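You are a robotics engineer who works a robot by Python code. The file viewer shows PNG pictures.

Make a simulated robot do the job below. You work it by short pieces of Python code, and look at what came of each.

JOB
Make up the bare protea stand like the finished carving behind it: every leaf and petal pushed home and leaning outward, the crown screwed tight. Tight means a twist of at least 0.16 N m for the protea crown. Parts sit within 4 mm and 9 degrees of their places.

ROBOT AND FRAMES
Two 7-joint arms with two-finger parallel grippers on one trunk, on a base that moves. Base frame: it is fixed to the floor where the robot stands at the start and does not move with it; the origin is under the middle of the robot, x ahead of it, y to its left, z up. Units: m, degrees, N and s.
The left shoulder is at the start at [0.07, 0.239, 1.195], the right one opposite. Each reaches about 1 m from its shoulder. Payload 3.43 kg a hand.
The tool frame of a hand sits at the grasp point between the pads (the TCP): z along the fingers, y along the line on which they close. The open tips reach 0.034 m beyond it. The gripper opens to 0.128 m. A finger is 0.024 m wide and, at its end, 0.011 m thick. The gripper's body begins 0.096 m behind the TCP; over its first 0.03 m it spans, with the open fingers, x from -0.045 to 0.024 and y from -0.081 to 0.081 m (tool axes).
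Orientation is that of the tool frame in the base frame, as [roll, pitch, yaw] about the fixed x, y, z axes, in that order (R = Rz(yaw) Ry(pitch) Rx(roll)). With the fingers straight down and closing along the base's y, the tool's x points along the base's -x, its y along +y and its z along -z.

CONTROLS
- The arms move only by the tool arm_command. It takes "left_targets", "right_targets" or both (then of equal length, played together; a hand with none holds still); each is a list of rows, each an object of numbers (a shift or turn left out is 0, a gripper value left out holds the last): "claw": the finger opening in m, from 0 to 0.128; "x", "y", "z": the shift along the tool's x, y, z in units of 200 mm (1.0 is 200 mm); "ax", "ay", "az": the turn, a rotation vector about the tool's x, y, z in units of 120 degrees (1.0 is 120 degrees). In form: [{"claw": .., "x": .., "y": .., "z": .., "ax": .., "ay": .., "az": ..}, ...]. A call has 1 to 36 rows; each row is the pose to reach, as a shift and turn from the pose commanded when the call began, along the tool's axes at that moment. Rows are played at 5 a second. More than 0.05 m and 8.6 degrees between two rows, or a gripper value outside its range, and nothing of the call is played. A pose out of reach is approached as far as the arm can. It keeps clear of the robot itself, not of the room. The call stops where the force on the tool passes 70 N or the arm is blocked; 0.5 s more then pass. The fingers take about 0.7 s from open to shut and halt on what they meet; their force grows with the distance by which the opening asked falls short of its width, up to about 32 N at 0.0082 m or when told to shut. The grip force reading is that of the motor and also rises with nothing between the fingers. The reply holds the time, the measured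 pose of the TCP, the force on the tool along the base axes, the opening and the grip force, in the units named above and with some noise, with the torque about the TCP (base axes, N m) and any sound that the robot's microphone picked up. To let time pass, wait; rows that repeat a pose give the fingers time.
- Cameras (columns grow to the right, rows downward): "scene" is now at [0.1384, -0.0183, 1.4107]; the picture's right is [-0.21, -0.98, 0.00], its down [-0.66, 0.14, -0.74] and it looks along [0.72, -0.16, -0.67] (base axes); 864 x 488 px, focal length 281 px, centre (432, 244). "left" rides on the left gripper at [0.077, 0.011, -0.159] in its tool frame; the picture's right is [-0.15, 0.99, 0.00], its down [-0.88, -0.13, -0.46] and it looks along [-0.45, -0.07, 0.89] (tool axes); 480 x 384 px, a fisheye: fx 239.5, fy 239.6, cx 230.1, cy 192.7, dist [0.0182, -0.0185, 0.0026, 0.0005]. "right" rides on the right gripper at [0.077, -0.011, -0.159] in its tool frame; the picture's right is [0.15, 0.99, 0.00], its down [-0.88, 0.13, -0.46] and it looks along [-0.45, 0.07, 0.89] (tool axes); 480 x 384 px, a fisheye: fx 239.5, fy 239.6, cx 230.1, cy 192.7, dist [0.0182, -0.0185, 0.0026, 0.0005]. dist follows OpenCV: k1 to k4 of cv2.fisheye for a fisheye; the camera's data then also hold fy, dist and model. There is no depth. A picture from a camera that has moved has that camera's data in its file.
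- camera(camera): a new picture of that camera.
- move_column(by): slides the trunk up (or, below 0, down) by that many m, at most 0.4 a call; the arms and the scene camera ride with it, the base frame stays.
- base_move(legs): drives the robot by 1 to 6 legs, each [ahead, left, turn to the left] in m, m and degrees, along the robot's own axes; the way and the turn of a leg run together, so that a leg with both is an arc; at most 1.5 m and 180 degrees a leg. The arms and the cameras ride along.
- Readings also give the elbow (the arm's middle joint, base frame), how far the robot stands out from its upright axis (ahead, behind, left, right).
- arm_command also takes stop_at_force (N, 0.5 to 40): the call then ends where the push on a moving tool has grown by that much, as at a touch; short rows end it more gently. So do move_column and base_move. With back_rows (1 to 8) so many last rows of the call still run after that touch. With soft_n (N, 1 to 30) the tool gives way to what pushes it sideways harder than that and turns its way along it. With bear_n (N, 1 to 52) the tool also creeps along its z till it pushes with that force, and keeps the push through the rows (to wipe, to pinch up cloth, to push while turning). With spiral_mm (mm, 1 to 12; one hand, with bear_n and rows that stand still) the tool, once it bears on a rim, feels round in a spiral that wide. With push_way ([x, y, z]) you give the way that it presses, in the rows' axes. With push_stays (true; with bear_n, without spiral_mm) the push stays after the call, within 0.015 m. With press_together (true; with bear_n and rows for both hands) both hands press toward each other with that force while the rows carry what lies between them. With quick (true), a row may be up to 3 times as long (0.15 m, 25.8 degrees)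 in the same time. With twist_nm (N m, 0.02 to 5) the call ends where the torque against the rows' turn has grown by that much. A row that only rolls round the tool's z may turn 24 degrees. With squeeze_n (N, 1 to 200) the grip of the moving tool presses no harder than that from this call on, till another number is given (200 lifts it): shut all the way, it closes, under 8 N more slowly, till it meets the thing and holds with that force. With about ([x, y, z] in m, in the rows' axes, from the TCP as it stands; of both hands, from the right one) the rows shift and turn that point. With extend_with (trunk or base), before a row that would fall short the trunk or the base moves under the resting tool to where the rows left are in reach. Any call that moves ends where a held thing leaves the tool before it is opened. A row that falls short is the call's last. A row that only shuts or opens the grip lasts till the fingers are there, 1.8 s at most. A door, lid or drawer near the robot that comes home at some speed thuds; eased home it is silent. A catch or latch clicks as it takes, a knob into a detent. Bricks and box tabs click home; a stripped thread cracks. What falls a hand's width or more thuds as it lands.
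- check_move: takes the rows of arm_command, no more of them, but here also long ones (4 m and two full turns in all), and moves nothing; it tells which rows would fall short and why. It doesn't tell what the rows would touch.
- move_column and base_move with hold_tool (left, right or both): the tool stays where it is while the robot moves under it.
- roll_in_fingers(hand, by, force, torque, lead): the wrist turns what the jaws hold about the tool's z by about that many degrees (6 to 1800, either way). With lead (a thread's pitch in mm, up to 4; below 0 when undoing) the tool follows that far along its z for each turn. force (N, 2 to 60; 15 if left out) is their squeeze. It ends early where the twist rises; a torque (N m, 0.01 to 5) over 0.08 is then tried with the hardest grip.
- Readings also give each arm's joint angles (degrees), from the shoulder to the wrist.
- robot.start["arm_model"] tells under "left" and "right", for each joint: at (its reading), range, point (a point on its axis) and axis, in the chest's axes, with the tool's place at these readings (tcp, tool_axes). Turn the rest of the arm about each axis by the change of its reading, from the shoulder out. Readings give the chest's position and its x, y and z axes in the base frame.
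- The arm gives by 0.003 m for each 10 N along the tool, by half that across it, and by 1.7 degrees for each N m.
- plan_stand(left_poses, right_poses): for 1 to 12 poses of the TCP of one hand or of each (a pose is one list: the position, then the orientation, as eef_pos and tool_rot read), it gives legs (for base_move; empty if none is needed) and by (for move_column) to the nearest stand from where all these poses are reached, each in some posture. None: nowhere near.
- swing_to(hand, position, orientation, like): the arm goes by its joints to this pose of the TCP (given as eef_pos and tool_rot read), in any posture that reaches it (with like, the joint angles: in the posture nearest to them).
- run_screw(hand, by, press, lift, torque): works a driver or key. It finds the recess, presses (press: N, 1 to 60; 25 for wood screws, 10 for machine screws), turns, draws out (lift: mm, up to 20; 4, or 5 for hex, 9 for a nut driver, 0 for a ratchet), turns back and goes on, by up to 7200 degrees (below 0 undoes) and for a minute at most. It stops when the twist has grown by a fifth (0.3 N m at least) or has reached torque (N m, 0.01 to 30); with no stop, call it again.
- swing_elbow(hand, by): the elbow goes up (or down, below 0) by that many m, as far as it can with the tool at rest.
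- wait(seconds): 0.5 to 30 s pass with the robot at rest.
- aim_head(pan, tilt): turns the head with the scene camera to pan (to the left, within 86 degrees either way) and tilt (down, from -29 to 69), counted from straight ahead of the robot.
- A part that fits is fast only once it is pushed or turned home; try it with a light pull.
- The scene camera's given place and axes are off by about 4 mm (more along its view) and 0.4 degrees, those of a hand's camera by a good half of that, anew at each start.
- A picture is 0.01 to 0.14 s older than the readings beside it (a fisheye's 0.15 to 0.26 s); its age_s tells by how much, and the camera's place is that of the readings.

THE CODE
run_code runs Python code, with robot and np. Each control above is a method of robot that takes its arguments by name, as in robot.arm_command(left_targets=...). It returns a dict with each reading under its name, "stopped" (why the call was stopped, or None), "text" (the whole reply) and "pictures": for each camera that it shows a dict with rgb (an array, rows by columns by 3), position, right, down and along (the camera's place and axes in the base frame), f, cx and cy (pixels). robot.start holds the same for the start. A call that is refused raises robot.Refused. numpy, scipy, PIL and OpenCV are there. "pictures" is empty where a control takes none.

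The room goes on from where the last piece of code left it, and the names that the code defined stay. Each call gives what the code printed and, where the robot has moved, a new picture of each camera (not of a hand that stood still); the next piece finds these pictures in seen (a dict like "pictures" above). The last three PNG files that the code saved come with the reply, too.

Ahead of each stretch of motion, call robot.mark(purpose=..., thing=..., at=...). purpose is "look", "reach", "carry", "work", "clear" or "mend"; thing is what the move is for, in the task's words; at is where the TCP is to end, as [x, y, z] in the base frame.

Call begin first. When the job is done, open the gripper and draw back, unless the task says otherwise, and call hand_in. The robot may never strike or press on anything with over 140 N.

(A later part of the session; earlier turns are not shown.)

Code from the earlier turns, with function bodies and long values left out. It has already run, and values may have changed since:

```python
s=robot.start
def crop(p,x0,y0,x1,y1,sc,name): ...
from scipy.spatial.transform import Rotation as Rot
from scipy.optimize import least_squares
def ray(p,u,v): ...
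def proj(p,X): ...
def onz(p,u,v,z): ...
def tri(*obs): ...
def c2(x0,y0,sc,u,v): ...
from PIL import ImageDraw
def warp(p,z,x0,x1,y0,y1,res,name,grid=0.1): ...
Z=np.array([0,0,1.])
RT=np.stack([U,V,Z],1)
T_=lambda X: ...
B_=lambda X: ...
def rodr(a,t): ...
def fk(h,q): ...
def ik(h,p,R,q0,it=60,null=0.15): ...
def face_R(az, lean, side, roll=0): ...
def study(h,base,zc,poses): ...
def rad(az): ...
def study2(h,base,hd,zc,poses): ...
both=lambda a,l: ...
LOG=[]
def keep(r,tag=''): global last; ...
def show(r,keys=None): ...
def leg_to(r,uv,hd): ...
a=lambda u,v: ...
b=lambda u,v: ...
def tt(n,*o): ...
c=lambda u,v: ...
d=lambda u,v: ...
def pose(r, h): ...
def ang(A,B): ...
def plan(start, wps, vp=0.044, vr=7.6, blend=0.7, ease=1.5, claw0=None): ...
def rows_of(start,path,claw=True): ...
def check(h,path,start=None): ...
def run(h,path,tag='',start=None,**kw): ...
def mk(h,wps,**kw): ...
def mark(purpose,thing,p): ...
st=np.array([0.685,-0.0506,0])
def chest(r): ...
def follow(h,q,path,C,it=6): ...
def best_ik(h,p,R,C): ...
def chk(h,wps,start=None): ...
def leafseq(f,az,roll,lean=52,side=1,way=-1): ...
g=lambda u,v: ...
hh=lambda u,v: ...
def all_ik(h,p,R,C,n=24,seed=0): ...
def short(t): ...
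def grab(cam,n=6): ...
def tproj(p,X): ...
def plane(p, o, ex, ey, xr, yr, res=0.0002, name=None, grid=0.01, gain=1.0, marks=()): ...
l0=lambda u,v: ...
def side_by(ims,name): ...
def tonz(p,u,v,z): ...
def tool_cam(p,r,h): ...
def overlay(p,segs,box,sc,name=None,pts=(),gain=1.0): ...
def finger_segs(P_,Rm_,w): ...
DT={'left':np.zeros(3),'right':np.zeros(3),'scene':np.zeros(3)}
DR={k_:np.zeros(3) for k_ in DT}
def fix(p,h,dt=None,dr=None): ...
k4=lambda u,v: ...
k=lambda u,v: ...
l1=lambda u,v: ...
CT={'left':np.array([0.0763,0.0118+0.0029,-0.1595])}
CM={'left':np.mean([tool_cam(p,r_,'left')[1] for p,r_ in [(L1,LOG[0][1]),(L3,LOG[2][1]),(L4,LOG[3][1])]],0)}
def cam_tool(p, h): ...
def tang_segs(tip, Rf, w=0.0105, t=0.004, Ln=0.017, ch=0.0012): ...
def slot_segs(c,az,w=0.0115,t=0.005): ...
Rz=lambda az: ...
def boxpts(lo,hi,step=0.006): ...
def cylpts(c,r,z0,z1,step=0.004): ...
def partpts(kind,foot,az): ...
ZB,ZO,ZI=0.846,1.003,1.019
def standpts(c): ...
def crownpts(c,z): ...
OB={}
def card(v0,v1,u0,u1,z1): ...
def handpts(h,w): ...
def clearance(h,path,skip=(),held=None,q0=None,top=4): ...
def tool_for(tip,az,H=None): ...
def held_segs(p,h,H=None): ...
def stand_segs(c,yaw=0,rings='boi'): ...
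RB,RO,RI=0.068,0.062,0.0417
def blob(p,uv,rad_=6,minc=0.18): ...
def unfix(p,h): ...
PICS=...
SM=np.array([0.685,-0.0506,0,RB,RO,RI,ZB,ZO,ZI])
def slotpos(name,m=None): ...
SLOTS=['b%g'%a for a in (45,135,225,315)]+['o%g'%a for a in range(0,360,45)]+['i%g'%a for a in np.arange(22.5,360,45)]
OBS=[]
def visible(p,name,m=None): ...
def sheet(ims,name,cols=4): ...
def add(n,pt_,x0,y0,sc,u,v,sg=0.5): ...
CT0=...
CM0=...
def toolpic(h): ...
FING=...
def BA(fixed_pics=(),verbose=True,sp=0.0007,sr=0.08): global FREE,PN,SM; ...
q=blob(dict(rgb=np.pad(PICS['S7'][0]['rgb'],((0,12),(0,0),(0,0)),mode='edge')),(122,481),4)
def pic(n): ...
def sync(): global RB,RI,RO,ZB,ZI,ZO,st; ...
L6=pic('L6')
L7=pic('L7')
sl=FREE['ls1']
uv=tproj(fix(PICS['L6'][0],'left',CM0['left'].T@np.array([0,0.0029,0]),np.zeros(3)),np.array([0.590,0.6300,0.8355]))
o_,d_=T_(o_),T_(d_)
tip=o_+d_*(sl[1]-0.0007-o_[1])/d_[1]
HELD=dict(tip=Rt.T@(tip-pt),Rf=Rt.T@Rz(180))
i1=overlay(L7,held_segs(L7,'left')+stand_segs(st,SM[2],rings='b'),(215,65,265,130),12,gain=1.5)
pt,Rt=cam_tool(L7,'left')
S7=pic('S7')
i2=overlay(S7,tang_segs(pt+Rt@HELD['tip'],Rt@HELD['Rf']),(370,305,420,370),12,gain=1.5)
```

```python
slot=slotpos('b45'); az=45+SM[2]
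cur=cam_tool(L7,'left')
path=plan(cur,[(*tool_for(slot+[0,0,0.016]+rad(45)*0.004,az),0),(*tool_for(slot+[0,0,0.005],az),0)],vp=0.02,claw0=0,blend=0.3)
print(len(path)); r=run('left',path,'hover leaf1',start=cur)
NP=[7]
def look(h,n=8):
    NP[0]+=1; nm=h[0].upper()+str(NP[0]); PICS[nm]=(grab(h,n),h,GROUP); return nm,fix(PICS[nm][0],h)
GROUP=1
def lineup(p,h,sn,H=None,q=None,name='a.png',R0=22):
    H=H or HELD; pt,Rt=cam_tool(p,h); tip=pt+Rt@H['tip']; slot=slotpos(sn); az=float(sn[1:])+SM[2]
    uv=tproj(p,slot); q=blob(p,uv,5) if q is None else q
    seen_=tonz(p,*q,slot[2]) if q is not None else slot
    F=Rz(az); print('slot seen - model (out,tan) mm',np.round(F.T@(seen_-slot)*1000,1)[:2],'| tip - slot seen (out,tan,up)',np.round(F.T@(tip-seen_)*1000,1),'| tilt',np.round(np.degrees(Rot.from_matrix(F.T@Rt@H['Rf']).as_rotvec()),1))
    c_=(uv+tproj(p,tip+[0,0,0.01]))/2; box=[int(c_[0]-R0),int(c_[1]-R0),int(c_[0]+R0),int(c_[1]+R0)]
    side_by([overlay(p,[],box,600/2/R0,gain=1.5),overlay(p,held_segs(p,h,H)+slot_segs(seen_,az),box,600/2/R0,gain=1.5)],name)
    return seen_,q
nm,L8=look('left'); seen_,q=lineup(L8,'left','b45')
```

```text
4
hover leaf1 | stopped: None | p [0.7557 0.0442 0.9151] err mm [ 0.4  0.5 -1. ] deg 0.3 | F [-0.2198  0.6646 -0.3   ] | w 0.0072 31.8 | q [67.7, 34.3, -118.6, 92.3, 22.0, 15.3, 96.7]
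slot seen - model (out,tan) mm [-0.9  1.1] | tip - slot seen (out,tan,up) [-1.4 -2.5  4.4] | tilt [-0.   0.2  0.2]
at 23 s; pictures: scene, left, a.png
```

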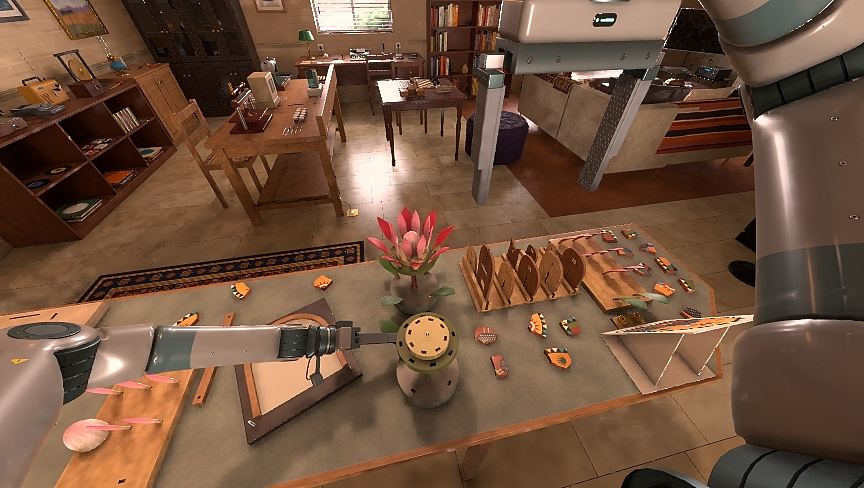

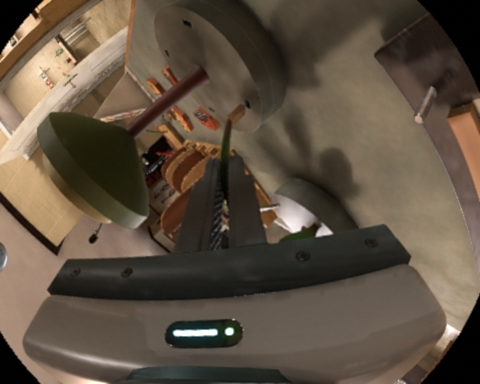

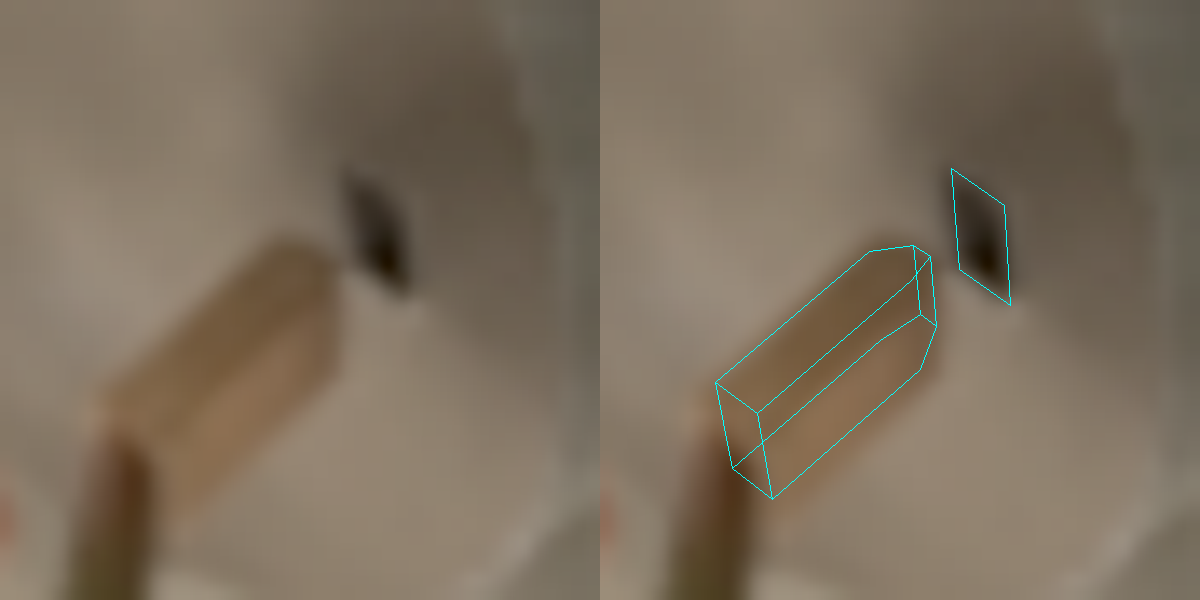

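```python
def detect(nm,names,off=(0,0),rad_=5,sg=0.25,show_=None):
    p=fix(*PICS[nm][:2]); OBS[:]=[o for o in OBS if not(o[0]==nm and o[1] in names)]; fs=[]
    for sn in names:
        uv=tproj(p,slotpos(sn))+off; q=blob(p,uv,rad_,minc=0.12)
        if q is not None: OBS.append((nm,sn,q,sg)); fs.append(q)
        print(sn,np.round(uv,1),None if q is None else np.round(q-uv+off,2))
    if show_:
        fs=np.array(fs); lo=np.maximum(fs.min(0)-20,0).astype(int); hi=(fs.max(0)+20).astype(int); box=[*lo,*hi]; sc=min(900/(hi-lo).max(),14)
        im=overlay(p,[],box,sc,gain=1.5); d_=ImageDraw.Draw(im)
        for q in fs: x_,y_=(q-lo+0.5)*sc; d_.ellipse([x_-3,y_-3,x_+3,y_+3],outline=(0,255,255))
        im.save(show_)
detect('L8',['b45','b135','b225'],show_='b.png')
BA(verbose=False,sp=0.001); sync(); print(SM,PN['L8'][:3]*1000,np.degrees(PN['L8'][3:]))
for n,r_ in [('L3',LOG[2][1]),('L4',LOG[3][1]),('L6',LOG[5][1]),('L7',LOG[6][1]),('L8',LOG[7][1])]:
    print(n,'raw cam-eef',np.round((cam_tool(fix(*PICS[n][:2]),'left')[0]-pose(r_,'left')[0])*1000,1),'fit-eef',np.round((cam_tool(pic(n),'left')[0]-pose(r_,'left')[0])*1000,1))
seen_,q=lineup(pic('L8'),'left','b45')
```

```text
b45 [248.2 105.2] [-0.76 -1.22]
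b135 [187.5  23.4] [-0.88 -0.39]
b225 [166.9  53. ] [-0.32 -0.46]
[ 0.6833 -0.0526 -0.5714  0.0681  0.0627  0.042   0.8401  1.0006  1.0172] [ 0.4633  0.7182 -0.2265] [-0.0149 -0.0135  0.0227]
L3 raw cam-eef [ 0.5  0.7 -0.5] fit-eef [ 0.8  1.  -0.1]
L4 raw cam-eef [-0.5  1.  -0. ] fit-eef [ 0.3  0.3 -0.2]
L6 raw cam-eef [-0.   0.7  0.5] fit-eef [-1.   0.9  0.4]
L7 raw cam-eef [-0.6 -0.8  1.6] fit-eef [ 0.1 -1.1  1.3]
L8 raw cam-eef [-1.1 -2.9  0.3] fit-eef [-0.5 -2.3  0.5]
slot seen - model (out,tan) mm [0.1 0.4] | tip - slot seen (out,tan,up) [-1.2 -1.9  4.6] | tilt [-0.   0.2  0.2]
at 23 s; pictures: b.png, a.png
```

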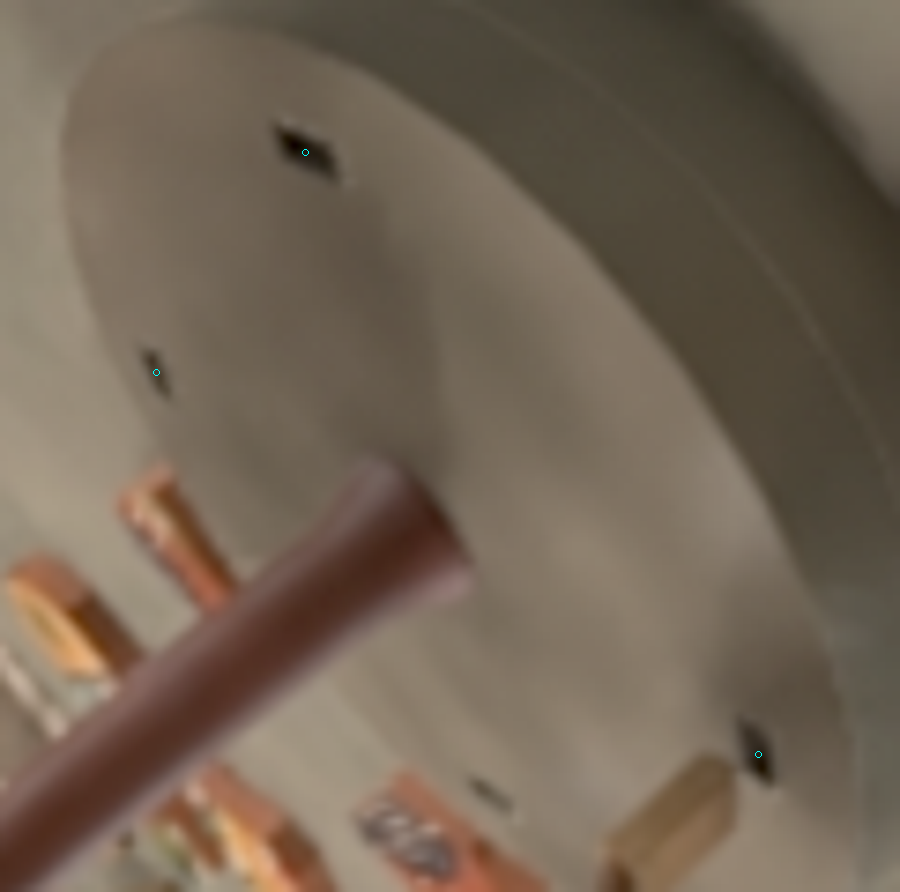

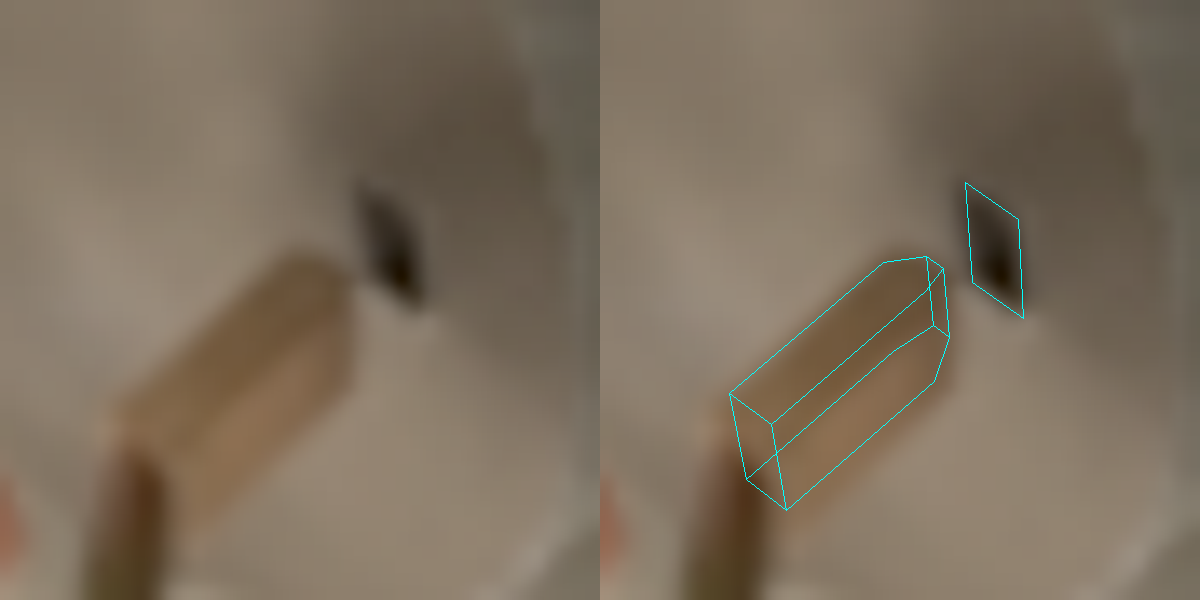

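```python
F=Rz(az); cur=cam_tool(pic('L8'),'left'); corr=F@np.array([0.3,1.3,0])*1e-3
path=[(cur[0]+corr+[0,0,-dz],cur[1],0.0) for dz in (0.002,0.005,0.008,0.011,0.014,0.017,0.02)]
mark('work','first leaf into its slot',cur[0]+corr+[0,0,-0.021])
r=run('left',path,'insert leaf1',start=cur,stop_at_force=6); print(r['text'][:120]); print(T_(r['left_wrist_torque']))
nm,L9=look('left'); seen_,q=lineup(L9,'left','b45',q=tproj(L9,slotpos('b45')))
```

```text
insert leaf1 | stopped: None | p [0.7556 0.0459 0.8947] err mm [ 1.1  2.8 -0.9] deg 0.2 | F [1.0466 1.2941 1.3   ] | w 0.0072 32.6 | q [65.4, 33.5, -117.9, 89.5, 21.6, 16.6, 95.5]
time: 24.6
left_eef_pos: [0.7318, -0.1937, 0.8947]
left_tool_rot: [-119.6, 26.4, 154.2]
left_force: [1.4, 0.9, 1.3]
left
[-0.0223 -0.06    0.07  ]
slot seen - model (out,tan) mm [0. 0.] | tip - slot seen (out,tan,up) [  2.2   0.9 -15.6] | tilt [-0.2 -0.   0.4]
at 25 s; pictures: scene, left, a.png
```

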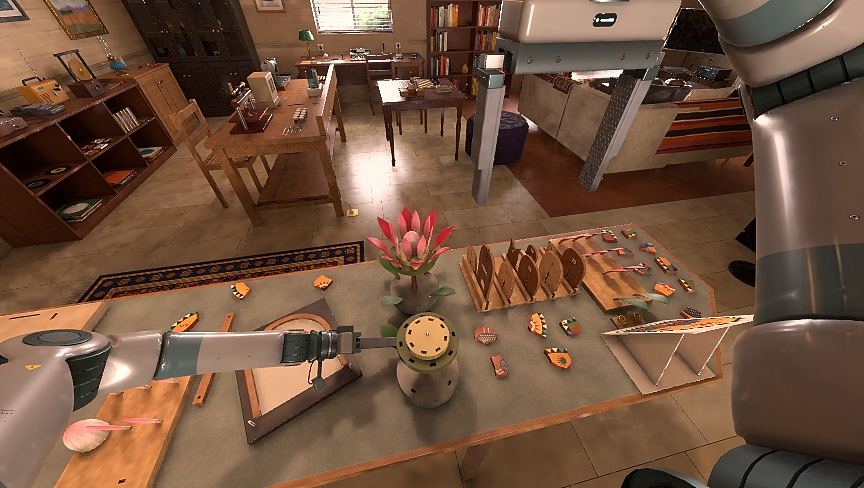

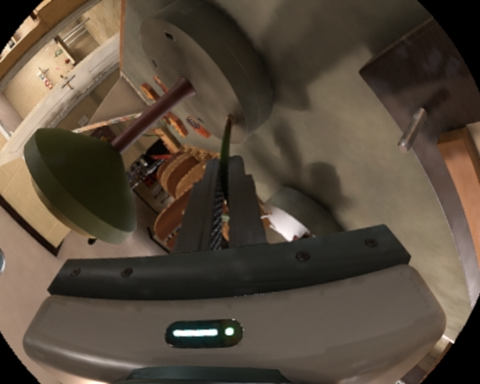

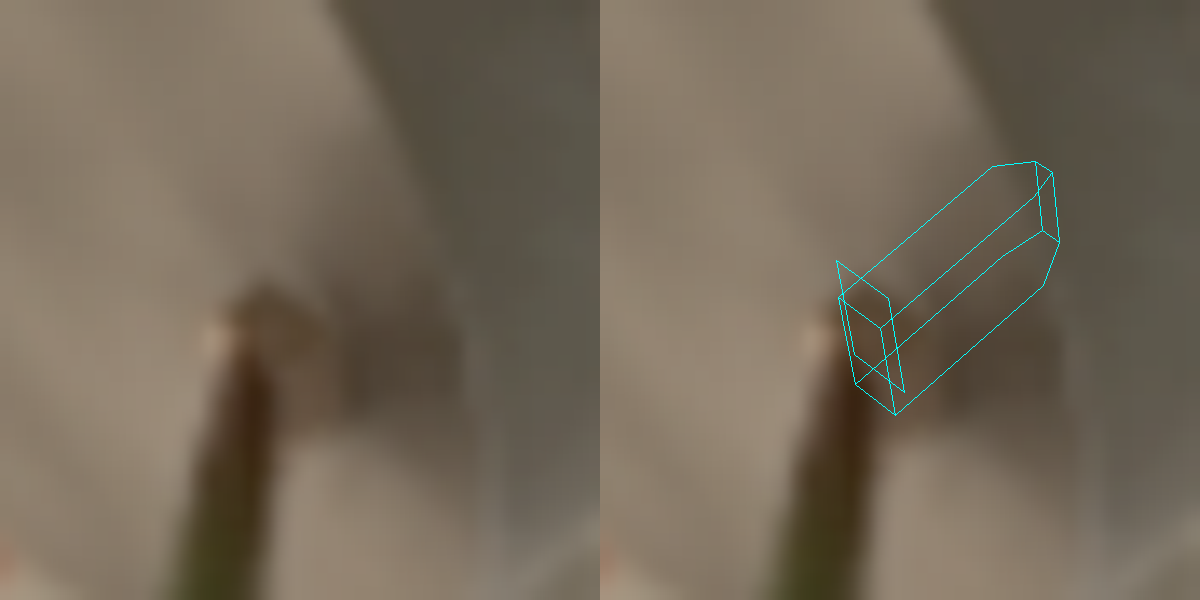

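```python
cur=pose(last,'left')
path=[(cur[0]+[0,0,-dz],cur[1],0.0) for dz in (0.002,0.004,0.006,0.008,0.010,0.012)]
r=run('left',path,'home leaf1',stop_at_force=12); print(r['text']); print(T_(r['left_wrist_torque']))
print('tip depth',pose(r,'left')[0]+pose(r,'left')[1]@HELD['tip']-slot)
nm,L10=look('left'); crop(L10,200,90,260,150,12,'a.png')
```

```text
home leaf1 | stopped: stopped in row 6 (left hand): the force on the tool changed by as much as was asked; the commanded pose now lies on the row's line, as far along as the tool got | p [0.7551 0.0448 0.8931] err mm [-0.5 -1.1 10.4] deg 0.6 | F [0.447  1.8331 2.4   ] | w 0.0072 32.0 | q [65.2, 33.4, -118.0, 88.8, 21.7, 17.5, 95.7]
time: 26.3
left_eef_pos: [0.731, -0.1946, 0.8931]
left_tool_rot: [-119.0, 26.2, 154.4]
left_force: [1.0, 1.6, 2.4]
left_wrist_torque: [-0.01, 0.02, -0.01]
left_grip_width: 0.0072
left_grasp_force: 32.0
left_joint angles: [65.2, 33.4, -118.0, 88.8, 21.7, 17.5, 95.7]
left_elbow: [0.735, 0.2651, 1.226]
right_eef_pos: [0.5232, -0.3517, 1.4658]
right_tool_rot: [179.9, -0.1, 161.5]
right_force: [-0.3, -0.7, 0.4]
right_wrist_torque: [-0.01, -0.05, -0.01]
right_grip_width: 0.128
right_grasp_force: 0.1
right_joint angles: [112.7, 40.9, -61.7, 120.1, -50.0, 115.0, -86.9]
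right_elbow: [0.4138, -0.6303, 1.5403]
left joints allow a turn about the tool's z of: [340.0, -110.0]
trunk travel left (down, up): [-0.875, 0.065]
robot x, y, heading: [0.2091, -0.0354, -18.5]
stands out: [0.583, 0.299, 0.537, 0.58]
chest position: [0.2185, -0.0399, 1.3934]
chest axes: [[0.9491, -0.315, -0.0038], [0.315, 0.9491, 0.0002], [0.0036, -0.0014, 1.0]]
head pan, tilt: [-12.3, 42.1]
stopped in row 6 (left hand): the force on the tool changed by as much as was asked; the commanded pose now lies on the row's line, as far along as the tool got
[-0.0158  0.0158 -0.01  ]
tip depth [-0.0002  0.0002 -0.0174]
at 26 s; pictures: scene, a.png
```

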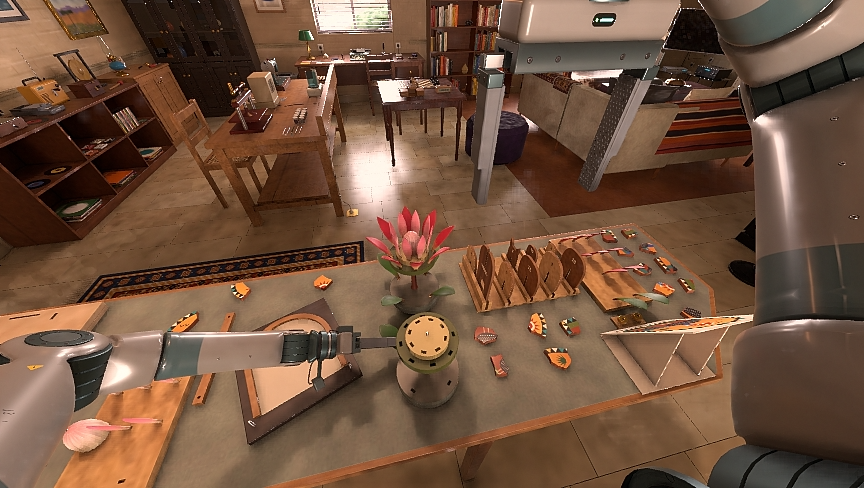

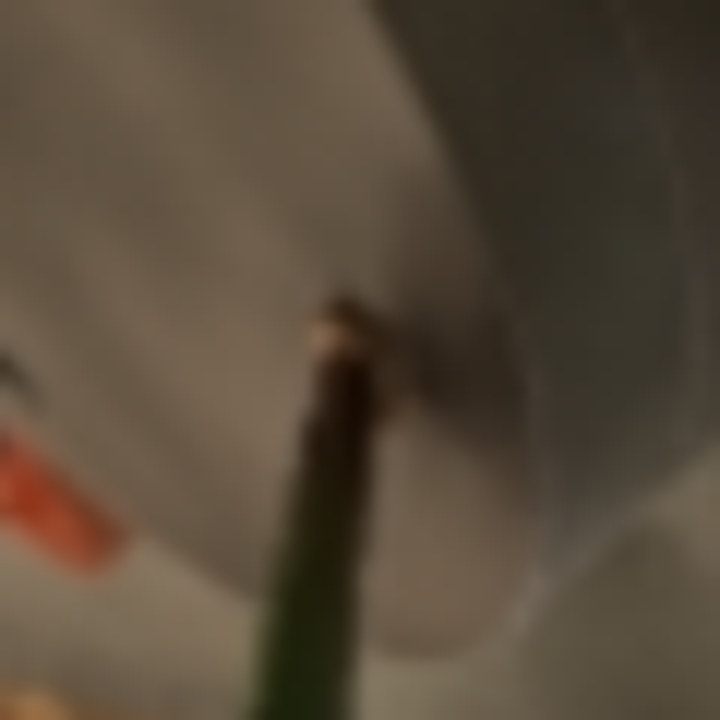

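```python
cur=pose(last,'left')
path=[(cur[0]+[0,0,dz],cur[1],0.0) for dz in (0.001,0.002,0.003,0.004,0.004,0.004)]
r=run('left',path,'test pull',stop_at_force=6); print(T_(r['left_wrist_torque']),[k_ for k_ in r if k_ not in s])
print('tip depth',pose(r,'left')[0]+pose(r,'left')[1]@HELD['tip']-slot)
nm,L11=look('left'); side_by([overlay(p,[],(210,100,255,145),12,gain=1.6) for p in (L10,L11)],'a.png')
```

```text
test pull | stopped: None | p [0.7557 0.0454 0.8969] err mm [ 0.5  0.6 -0.2] deg 0.5 | F [-0.1263  0.0635  1.    ] | w 0.0072 32.0 | q [65.9, 33.5, -118.3, 89.6, 21.7, 16.7, 95.9]
[-0.0885  0.0129 -0.03  ] ['left_mean force', 'right_mean force', "left joints allow a turn about the tool's z of"]
tip depth [ 0.0004  0.0014 -0.0141]
at 28 s; pictures: scene, left, a.png
```

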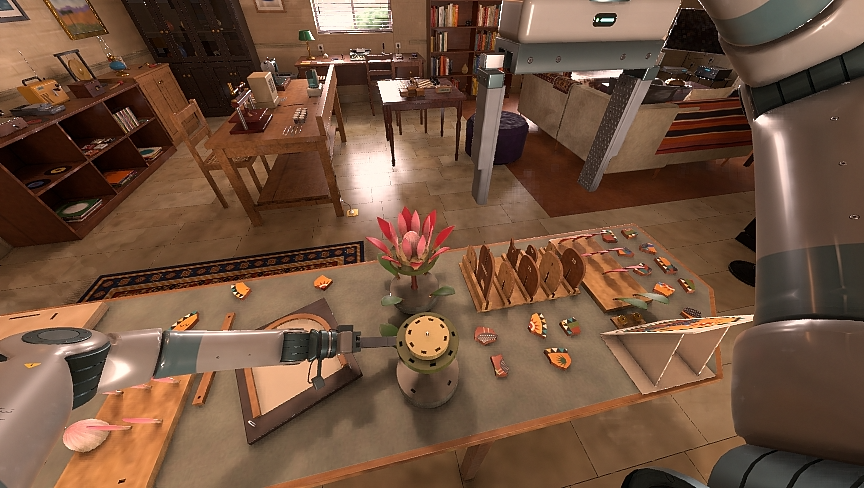

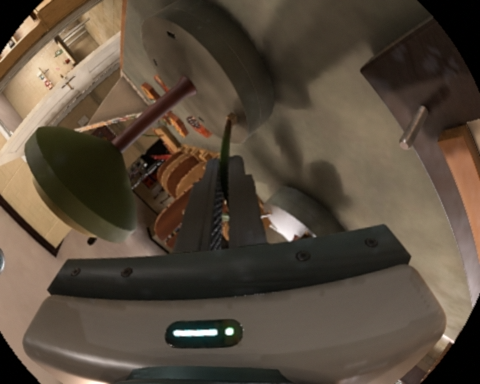

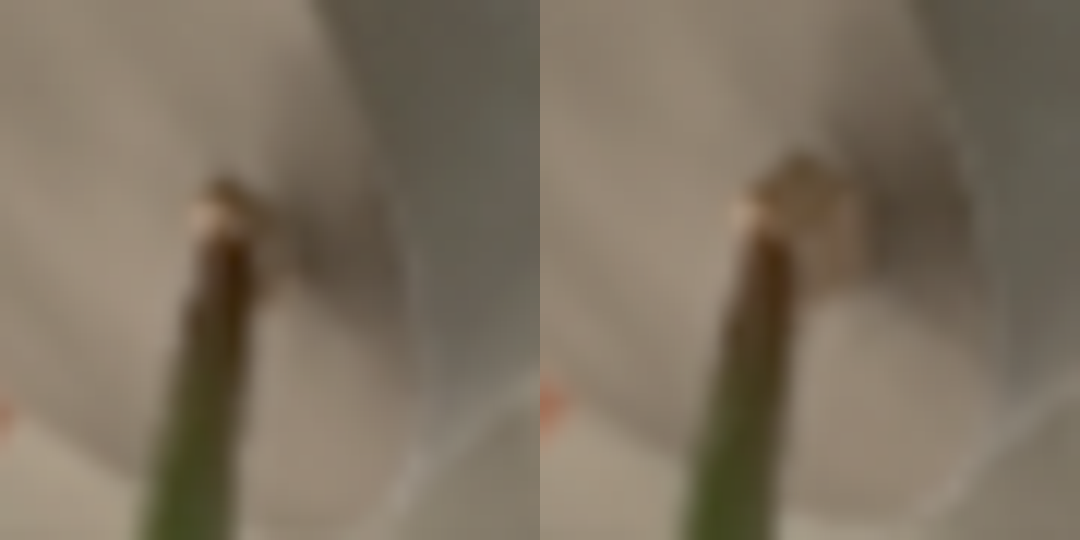

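```python
ims=[overlay(p,[],bx,9,gain=1.4) for p,bx in [(L7,(245,150,320,225)),(L8,(245,165,320,240))]]
side_by(ims,'a.png')
ims=[]
for p in (pic('L7'),pic('L8')):
    ims.append(overlay(p,[],(30,70,180,240),4.5,gain=1.6))
side_by(ims,'b.png')
```

```text
at 28 s; pictures: a.png, b.png
```

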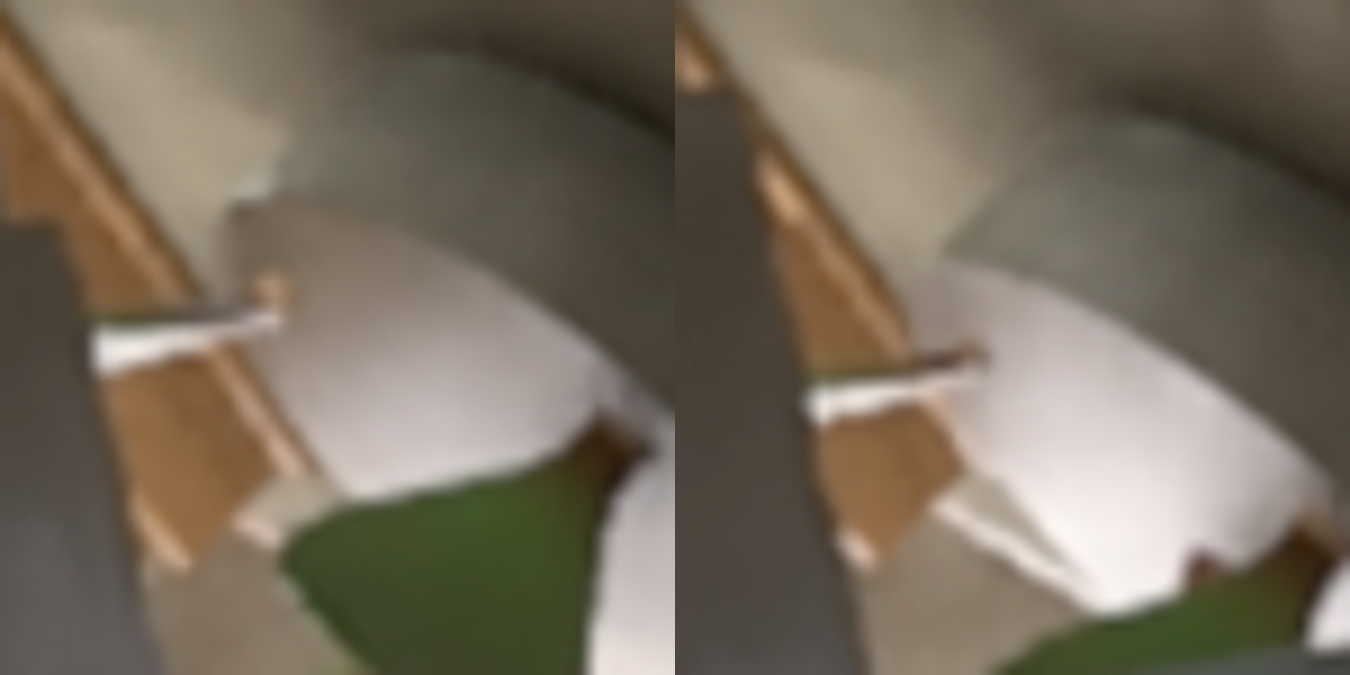

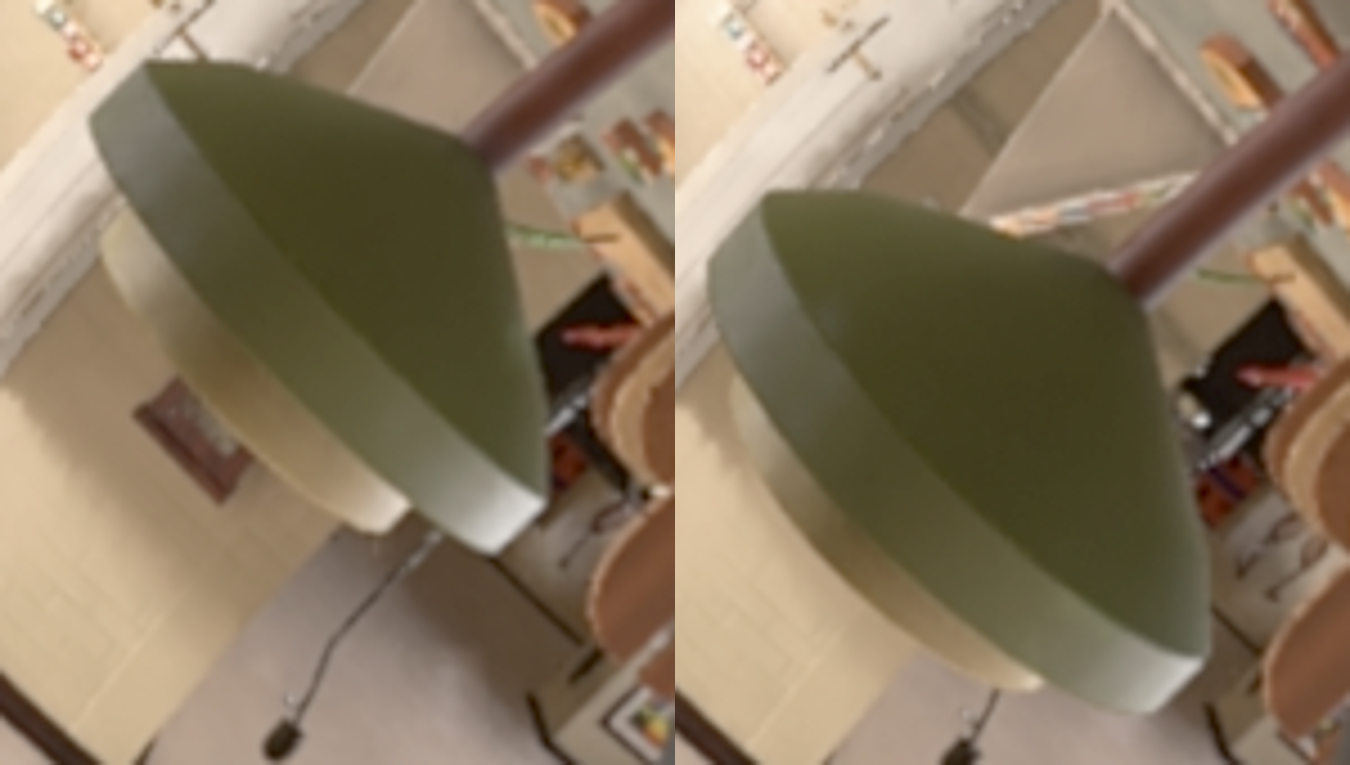

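```python
cur=pose(last,'left')
path=[(cur[0]+[0,0,-dz],cur[1],0.0) for dz in np.arange(0.002,0.0221,0.002)]
r=run('left',path,'home leaf1',stop_at_force=20); print(T_(r['left_wrist_torque']),[(k_,r[k_]) for k_ in r if k_ not in s])
print('tip depth',pose(r,'left')[0]+pose(r,'left')[1]@HELD['tip']-slot)
nm,L12=look('left'); side_by([overlay(p,[],(210,100,255,145),12,gain=1.6) for p in (L10,L12)],'a.png')
```

```text
home leaf1 | stopped: stopped in row 8 (left hand): the force on the tool changed by as much as was asked; the commanded pose now lies on the row's line, as far along as the tool got | p [0.755  0.0438 0.8925] err mm [-0.6 -1.6 17.6] deg 0.8 | F [-1.7703  0.2572  6.3   ] | w 0.0072 31.5 | q [65.2, 33.3, -118.1, 88.3, 21.7, 18.3, 95.8]
[-0.142  0.111 -0.07 ] [("left joints allow a turn about the tool's z of", [340.0, -110.0]), ('stopped in row 8 (left hand)', "the force on the tool changed by as much as was asked; the commanded pose now lies on the row's line, as far along as the tool got")]
tip depth [-0.0005 -0.0011 -0.0177]
at 30 s; pictures: scene, left, a.png
```

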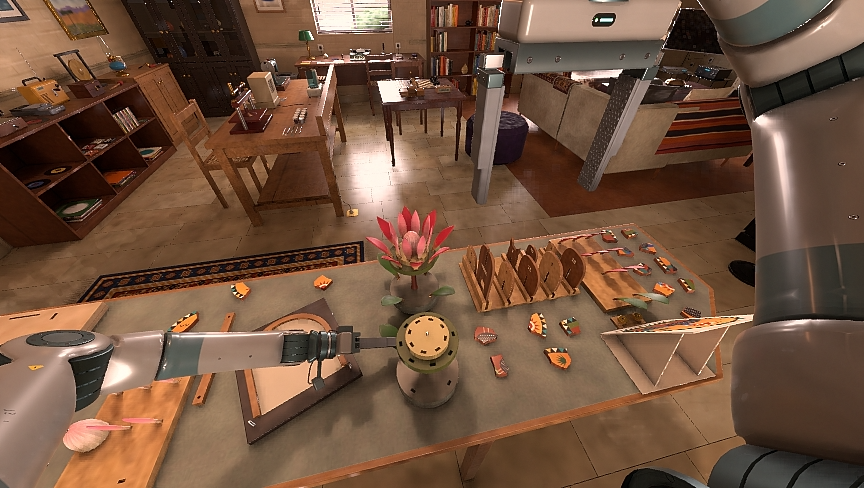

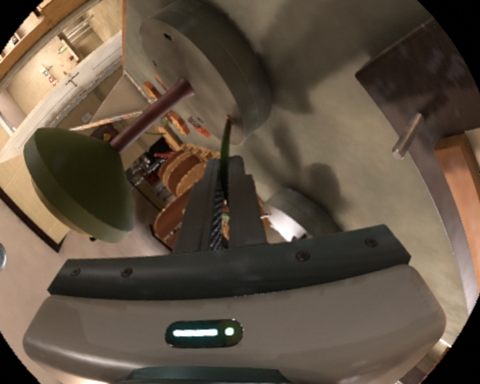

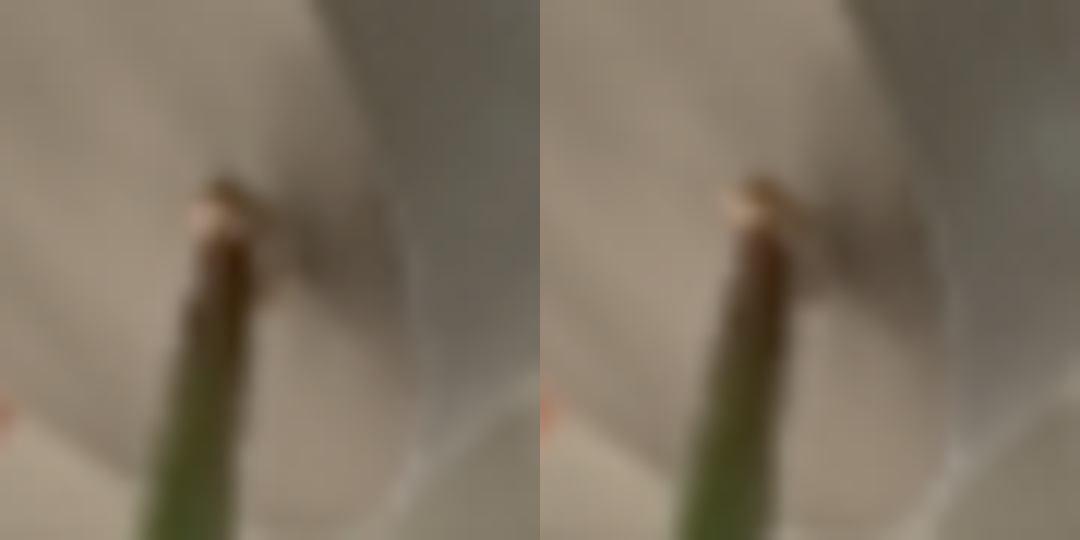

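```python
def campic(p,r_,h,w=0.65):
    # camera pose from the mean of the TCP reading and the picture's own reading
    pe,Re=pose(r_,h); pc,Rc=cam_tool(p,h); pm=w*pe+(1-w)*pc; Rm_=Rot.from_matrix([Re,Rc]).mean().as_matrix()
    q=dict(p); q['position']=B_(pm+Rm_@CT0[h]); q['right'],q['down'],q['along']=(RT@Rm_@CM0[h]).T
    return q
def look(h,n=8):
    NP[0]+=1; nm=h[0].upper()+str(NP[0]); PICS[nm]=(campic(fix(grab(h,n),h),last,h),h,GROUP); return nm,fix(PICS[nm][0],h)
for n,i in [('L1',0),('R1',0),('R2',1),('L3',2),('L4',3),('L6',5),('L7',6),('R7',6),('L8',7)]:
    p,h,g_=PICS[n]; PICS[n]=(campic(fix(p,h),LOG[i][1],h),h,g_)
add('L3','fl2',90,0,5,708,612); add('L6','fl2',180,70,8,563,580); add('L0','fl2',240,90,5,566,314,1.0)
BA(verbose=False); sync(); print(SM,FREE,DT,DR)
ZT=0.805; ZBOARD=0.8225
def standpts(c): return np.vstack([cylpts(c,0.083,ZT,ZB),cylpts(c,0.008,ZB,0.99),cylpts(c,0.072,ZO-0.016,ZO),cylpts(c,0.05,ZO,ZI),cylpts(c,0.003,ZI,ZI+0.014)]+[cylpts(c,r_,z,z+0.003) for r_,z in zip(np.linspace(0.01,0.07,10),np.linspace(0.94,0.984,10))])
OB['stand']=standpts(st); OB['b45']=partpts('leaf',slotpos('b45')+[0,0,0.002],45)
OB['boardL']=boxpts((0.562,0.587,ZT),(0.923,0.78,ZBOARD),0.004)
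f2=tonz(pic('L6'),*c2(180,70,8,563,580),0.824); print(f2)
```

```text
[ 0.6838 -0.0524 -0.5817  0.0682  0.0628  0.042   0.8391  0.9998  1.0164] {'cornerF': array([0.923 , 0.5882, 0.8201]), 'cornerN': array([0.5633, 0.5877, 0.8209]), 'f1a': array([0.7048, 0.6157, 0.8243]), 'f1b': array([0.7057, 0.683 , 0.8231]), 'f2a': array([0.7985, 0.615 , 0.8236]), 'f3a': array([0.8949, 0.6142, 0.824 ]), 'fl2': array([0.6   , 0.7318, 0.819 ]), 'ls1': array([0.5931, 0.6409, 0.8228]), 'ruler': array([0.7501, 0.5472, 0.8149]), 't1a': array([0.6777, 0.6166, 0.9272]), 't1b': array([0.6793, 0.6834, 0.9272]), 't2c': array([0.7746, 0.7487, 0.9271])} {'left': array([ 0.0032, -0.0003, -0.0004]), 'right': array([-0.0018,  0.0009,  0.0005]), 'scene': array([ 0.0019, -0.0004, -0.0016])} {'left': array([-0.0042,  0.0003,  0.0034]), 'right': array([-0.0008,  0.0018,  0.0013]), 'scene': array([-0.0032,  0.0023, -0.0021])}
[0.5947 0.7182 0.824 ]
at 30 s; pictures: none, as the robot has not moved
```

```python
cur=pose(last,'left'); sl2=np.array([0.5937,0.7235,0.8228])
Rg=face_R(180,51,1,-45); G=sl2+[-0.0402,-0.004,0.0473]; pg=G-Rg[:,2]*0.015
OB['leaf2']=partpts('leaf',sl2+[0,0,0.002],180)
rel=[(cur[0]+[0,0,0.0005],cur[1],0.026)]
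out=plan(cur,[(cur[0]-cur[1][:,2]*0.06,cur[1],0.028)],claw0=0.026,vp=0.03)
wps=[(cur[0]-cur[1][:,2]*0.07,cur[1],0.028,0.6),(np.array([0.66,0.33,0.99]),Rz(70)@cur[1],0.028),(pg-Rg[:,2]*0.10+[0,0,0.01],Rg,0.028),(pg-Rg[:,2]*0.04,Rg,0.026,0.7),(pg,Rg,0.024,0.4)]
path=plan(cur,wps,claw0=0.026,blend=0.5)
print(len(path),short(check('left',path))); print(clearance('left',path,top=6))
```

```text
27 OK
leaf2-finger 10@27 | b45-finger 11@1 | boardL-finger 17@27 | table-finger 27@27 | stand-finger 34@1 | table-body 52@1
at 30 s; pictures: scene
```

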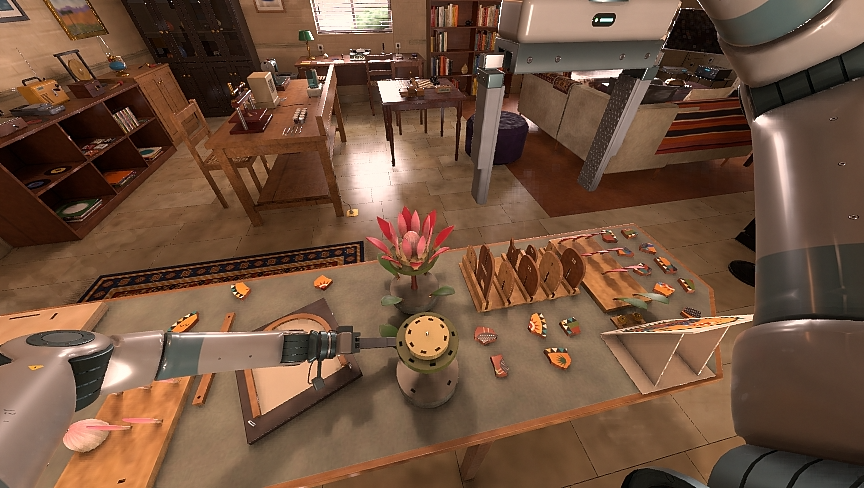

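```python
mark('clear','first leaf',cur[0]-cur[1][:,2]*0.05)
out=plan(cur,[(cur[0]-cur[1][:,2]*0.05,cur[1],0.028)],claw0=0.026,vp=0.03)
r=run('left',[(cur[0],cur[1],0.026)]+out,'release leaf1')
nm,p=look('left'); side_by([overlay(p,[partpts('leaf',slotpos('b45')+[0,0,0.002],45)[4::9]],(170,50,290,220),5,gain=1.6)],'a.png')
```

```text
release leaf1 | stopped: None | p [0.7507 0.0899 0.9133] err mm [ 0.7  1.2 -0.8] deg 1.1 | F [ 0.4732 -0.4755  0.6   ] | w 0.0277 0.0 | q [69.1, 38.7, -121.1, 93.2, 20.8, 18.9, 96.5]
at 33 s; pictures: scene, left, a.png
```

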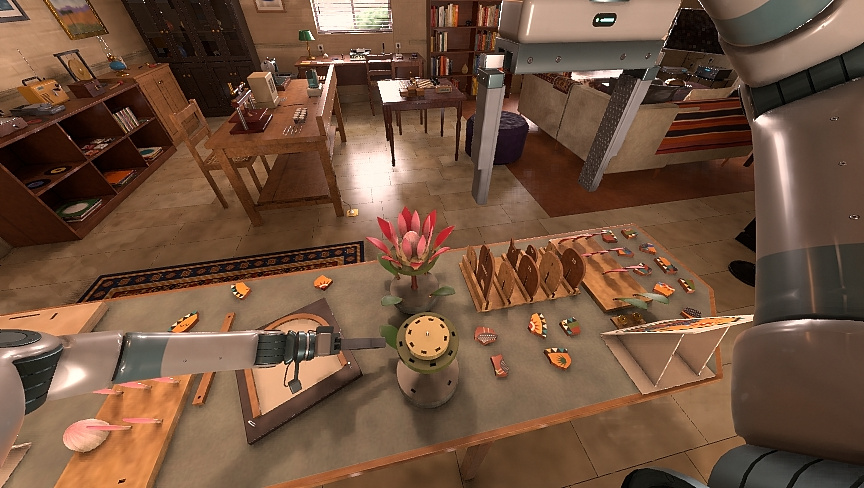

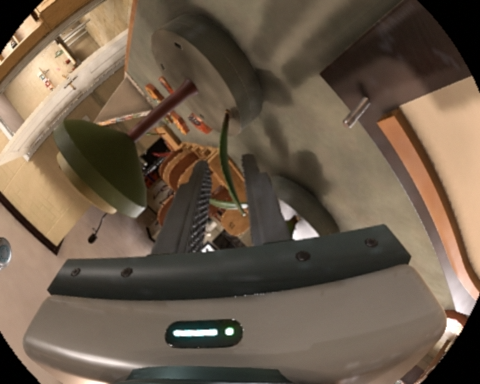

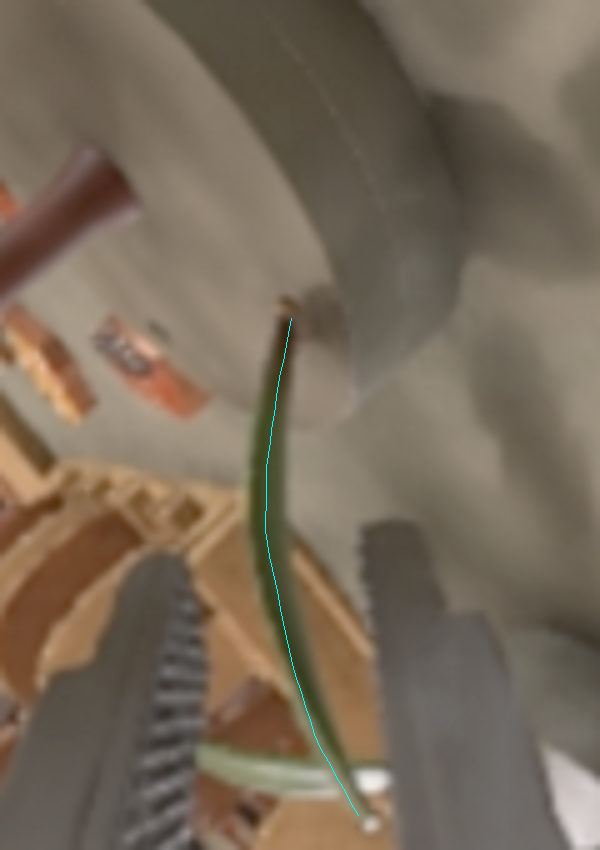

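```python
cur=pose(last,'left')
wps=[(cur[0]-cur[1][:,2]*0.04,cur[1],0.028),(np.array([0.66,0.33,0.99]),Rz(70)@cur[1],0.028),(pg-Rg[:,2]*0.10+[0,0,0.01],Rg,0.028),(pg-Rg[:,2]*0.04,Rg,0.026,0.7),(pg,Rg,0.024,0.4)]
path=mk('left',wps,blend=0.5); t=short(check('left',path)); print(len(path),t,clearance('left',path))
if t=='OK':
    mark('reach','second leaf',pg); r=run('left',path,'at leaf2')
    nm,p=look('left'); P_,Rm_=pose(r,'left')
    overlay(p,[partpts('leaf',sl2+[0,0,0.002],180)[4::9],[P_+Rm_@np.array([x_,0,0.015]) for x_ in (-0.03,0.03)]],(170,70,290,240),5,'a.png',gain=1.4)
```

```text
25 OK leaf2-finger 10@25 | boardL-finger 17@25 | b45-finger 25@1 | table-finger 27@25
at leaf2 | stopped: None | p [0.5462 0.7076 0.8759] err mm [ 1.  -1.3 -0.9] deg 0.5 | F [-1.075   0.0658  0.2   ] | w 0.0251 0.1 | q [-33.1, 22.9, 23.1, 107.4, -26.4, -41.2, 130.0]
at 40 s; pictures: scene, left, a.png
```

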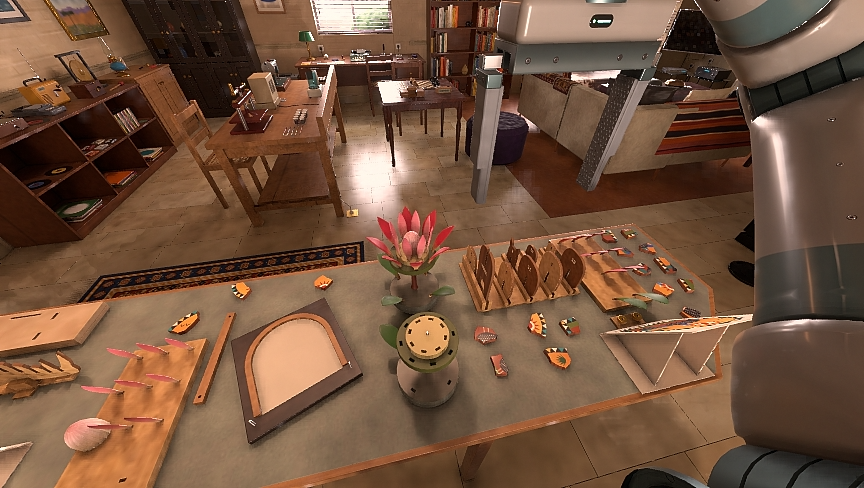

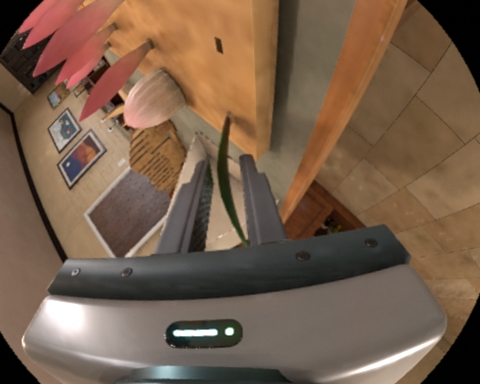

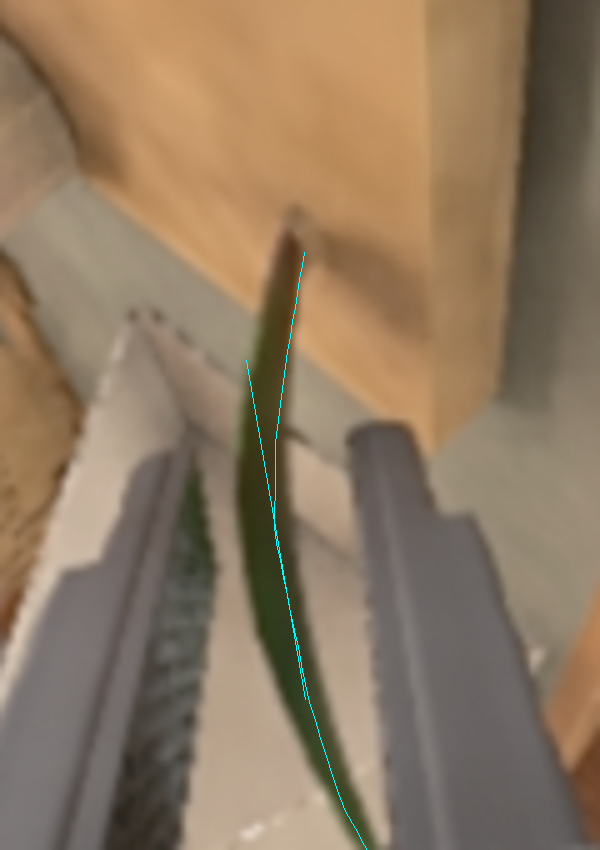

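```python
OBS.append((nm,'ls1',blob(PICS[nm][0],(219,45),9),0.3)); print(OBS[-1]); print(tonz(p,*OBS[-1][2],0.8225),tonz(p,*c2(170,70,5,300,232),0.8235))
cur=pose(last,'left'); pg2=cur[0]-cur[1][:,1]*0.001
r=run('left',[(pg2,cur[1],0.016),(pg2,cur[1],0.0)],'grip leaf2'); print(T_(r['left_wrist_torque']))
nmg,pgp=look('left',4); GR=pose(r,'left')
path=[(GR[0]+[0,0,dz],GR[1],0.0) for dz in (0.005,0.012,0.02,0.027)]
mark('carry','second leaf',GR[0]+[0,0,0.027]); r=run('left',path,'pull leaf2',stop_at_force=12)
nm,p=look('left',10)
side_by([overlay(q_,held_segs(q_,'left'),(210,85,265,140),12,gain=1.2) for q_ in (pgp,p)],'a.png')
```

```text
('L14', 'ls1', array([218.5491,  45.0603]), 0.3)
[0.5945 0.639  0.8225] [0.5957 0.7202 0.8235]
grip leaf2 | stopped: None | p [0.546  0.7084 0.8755] err mm [-0.9  0.8 -1.2] deg 0.2 | F [0.  0.  0.4] | w 0.0076 31.2 | q [-33.1, 23.0, 23.1, 107.4, -26.2, -41.2, 129.9]
[-0.0159 -0.0474 -0.05  ]
pull leaf2 | stopped: None | p [0.5466 0.7089 0.9026] err mm [0.6 0.5 0.1] deg 0.1 | F [-0.8216  0.2549  0.3   ] | w 0.0076 32.0 | q [-34.6, 24.8, 23.8, 111.6, -23.1, -44.9, 128.4]
at 42 s; pictures: scene, left, a.png
```

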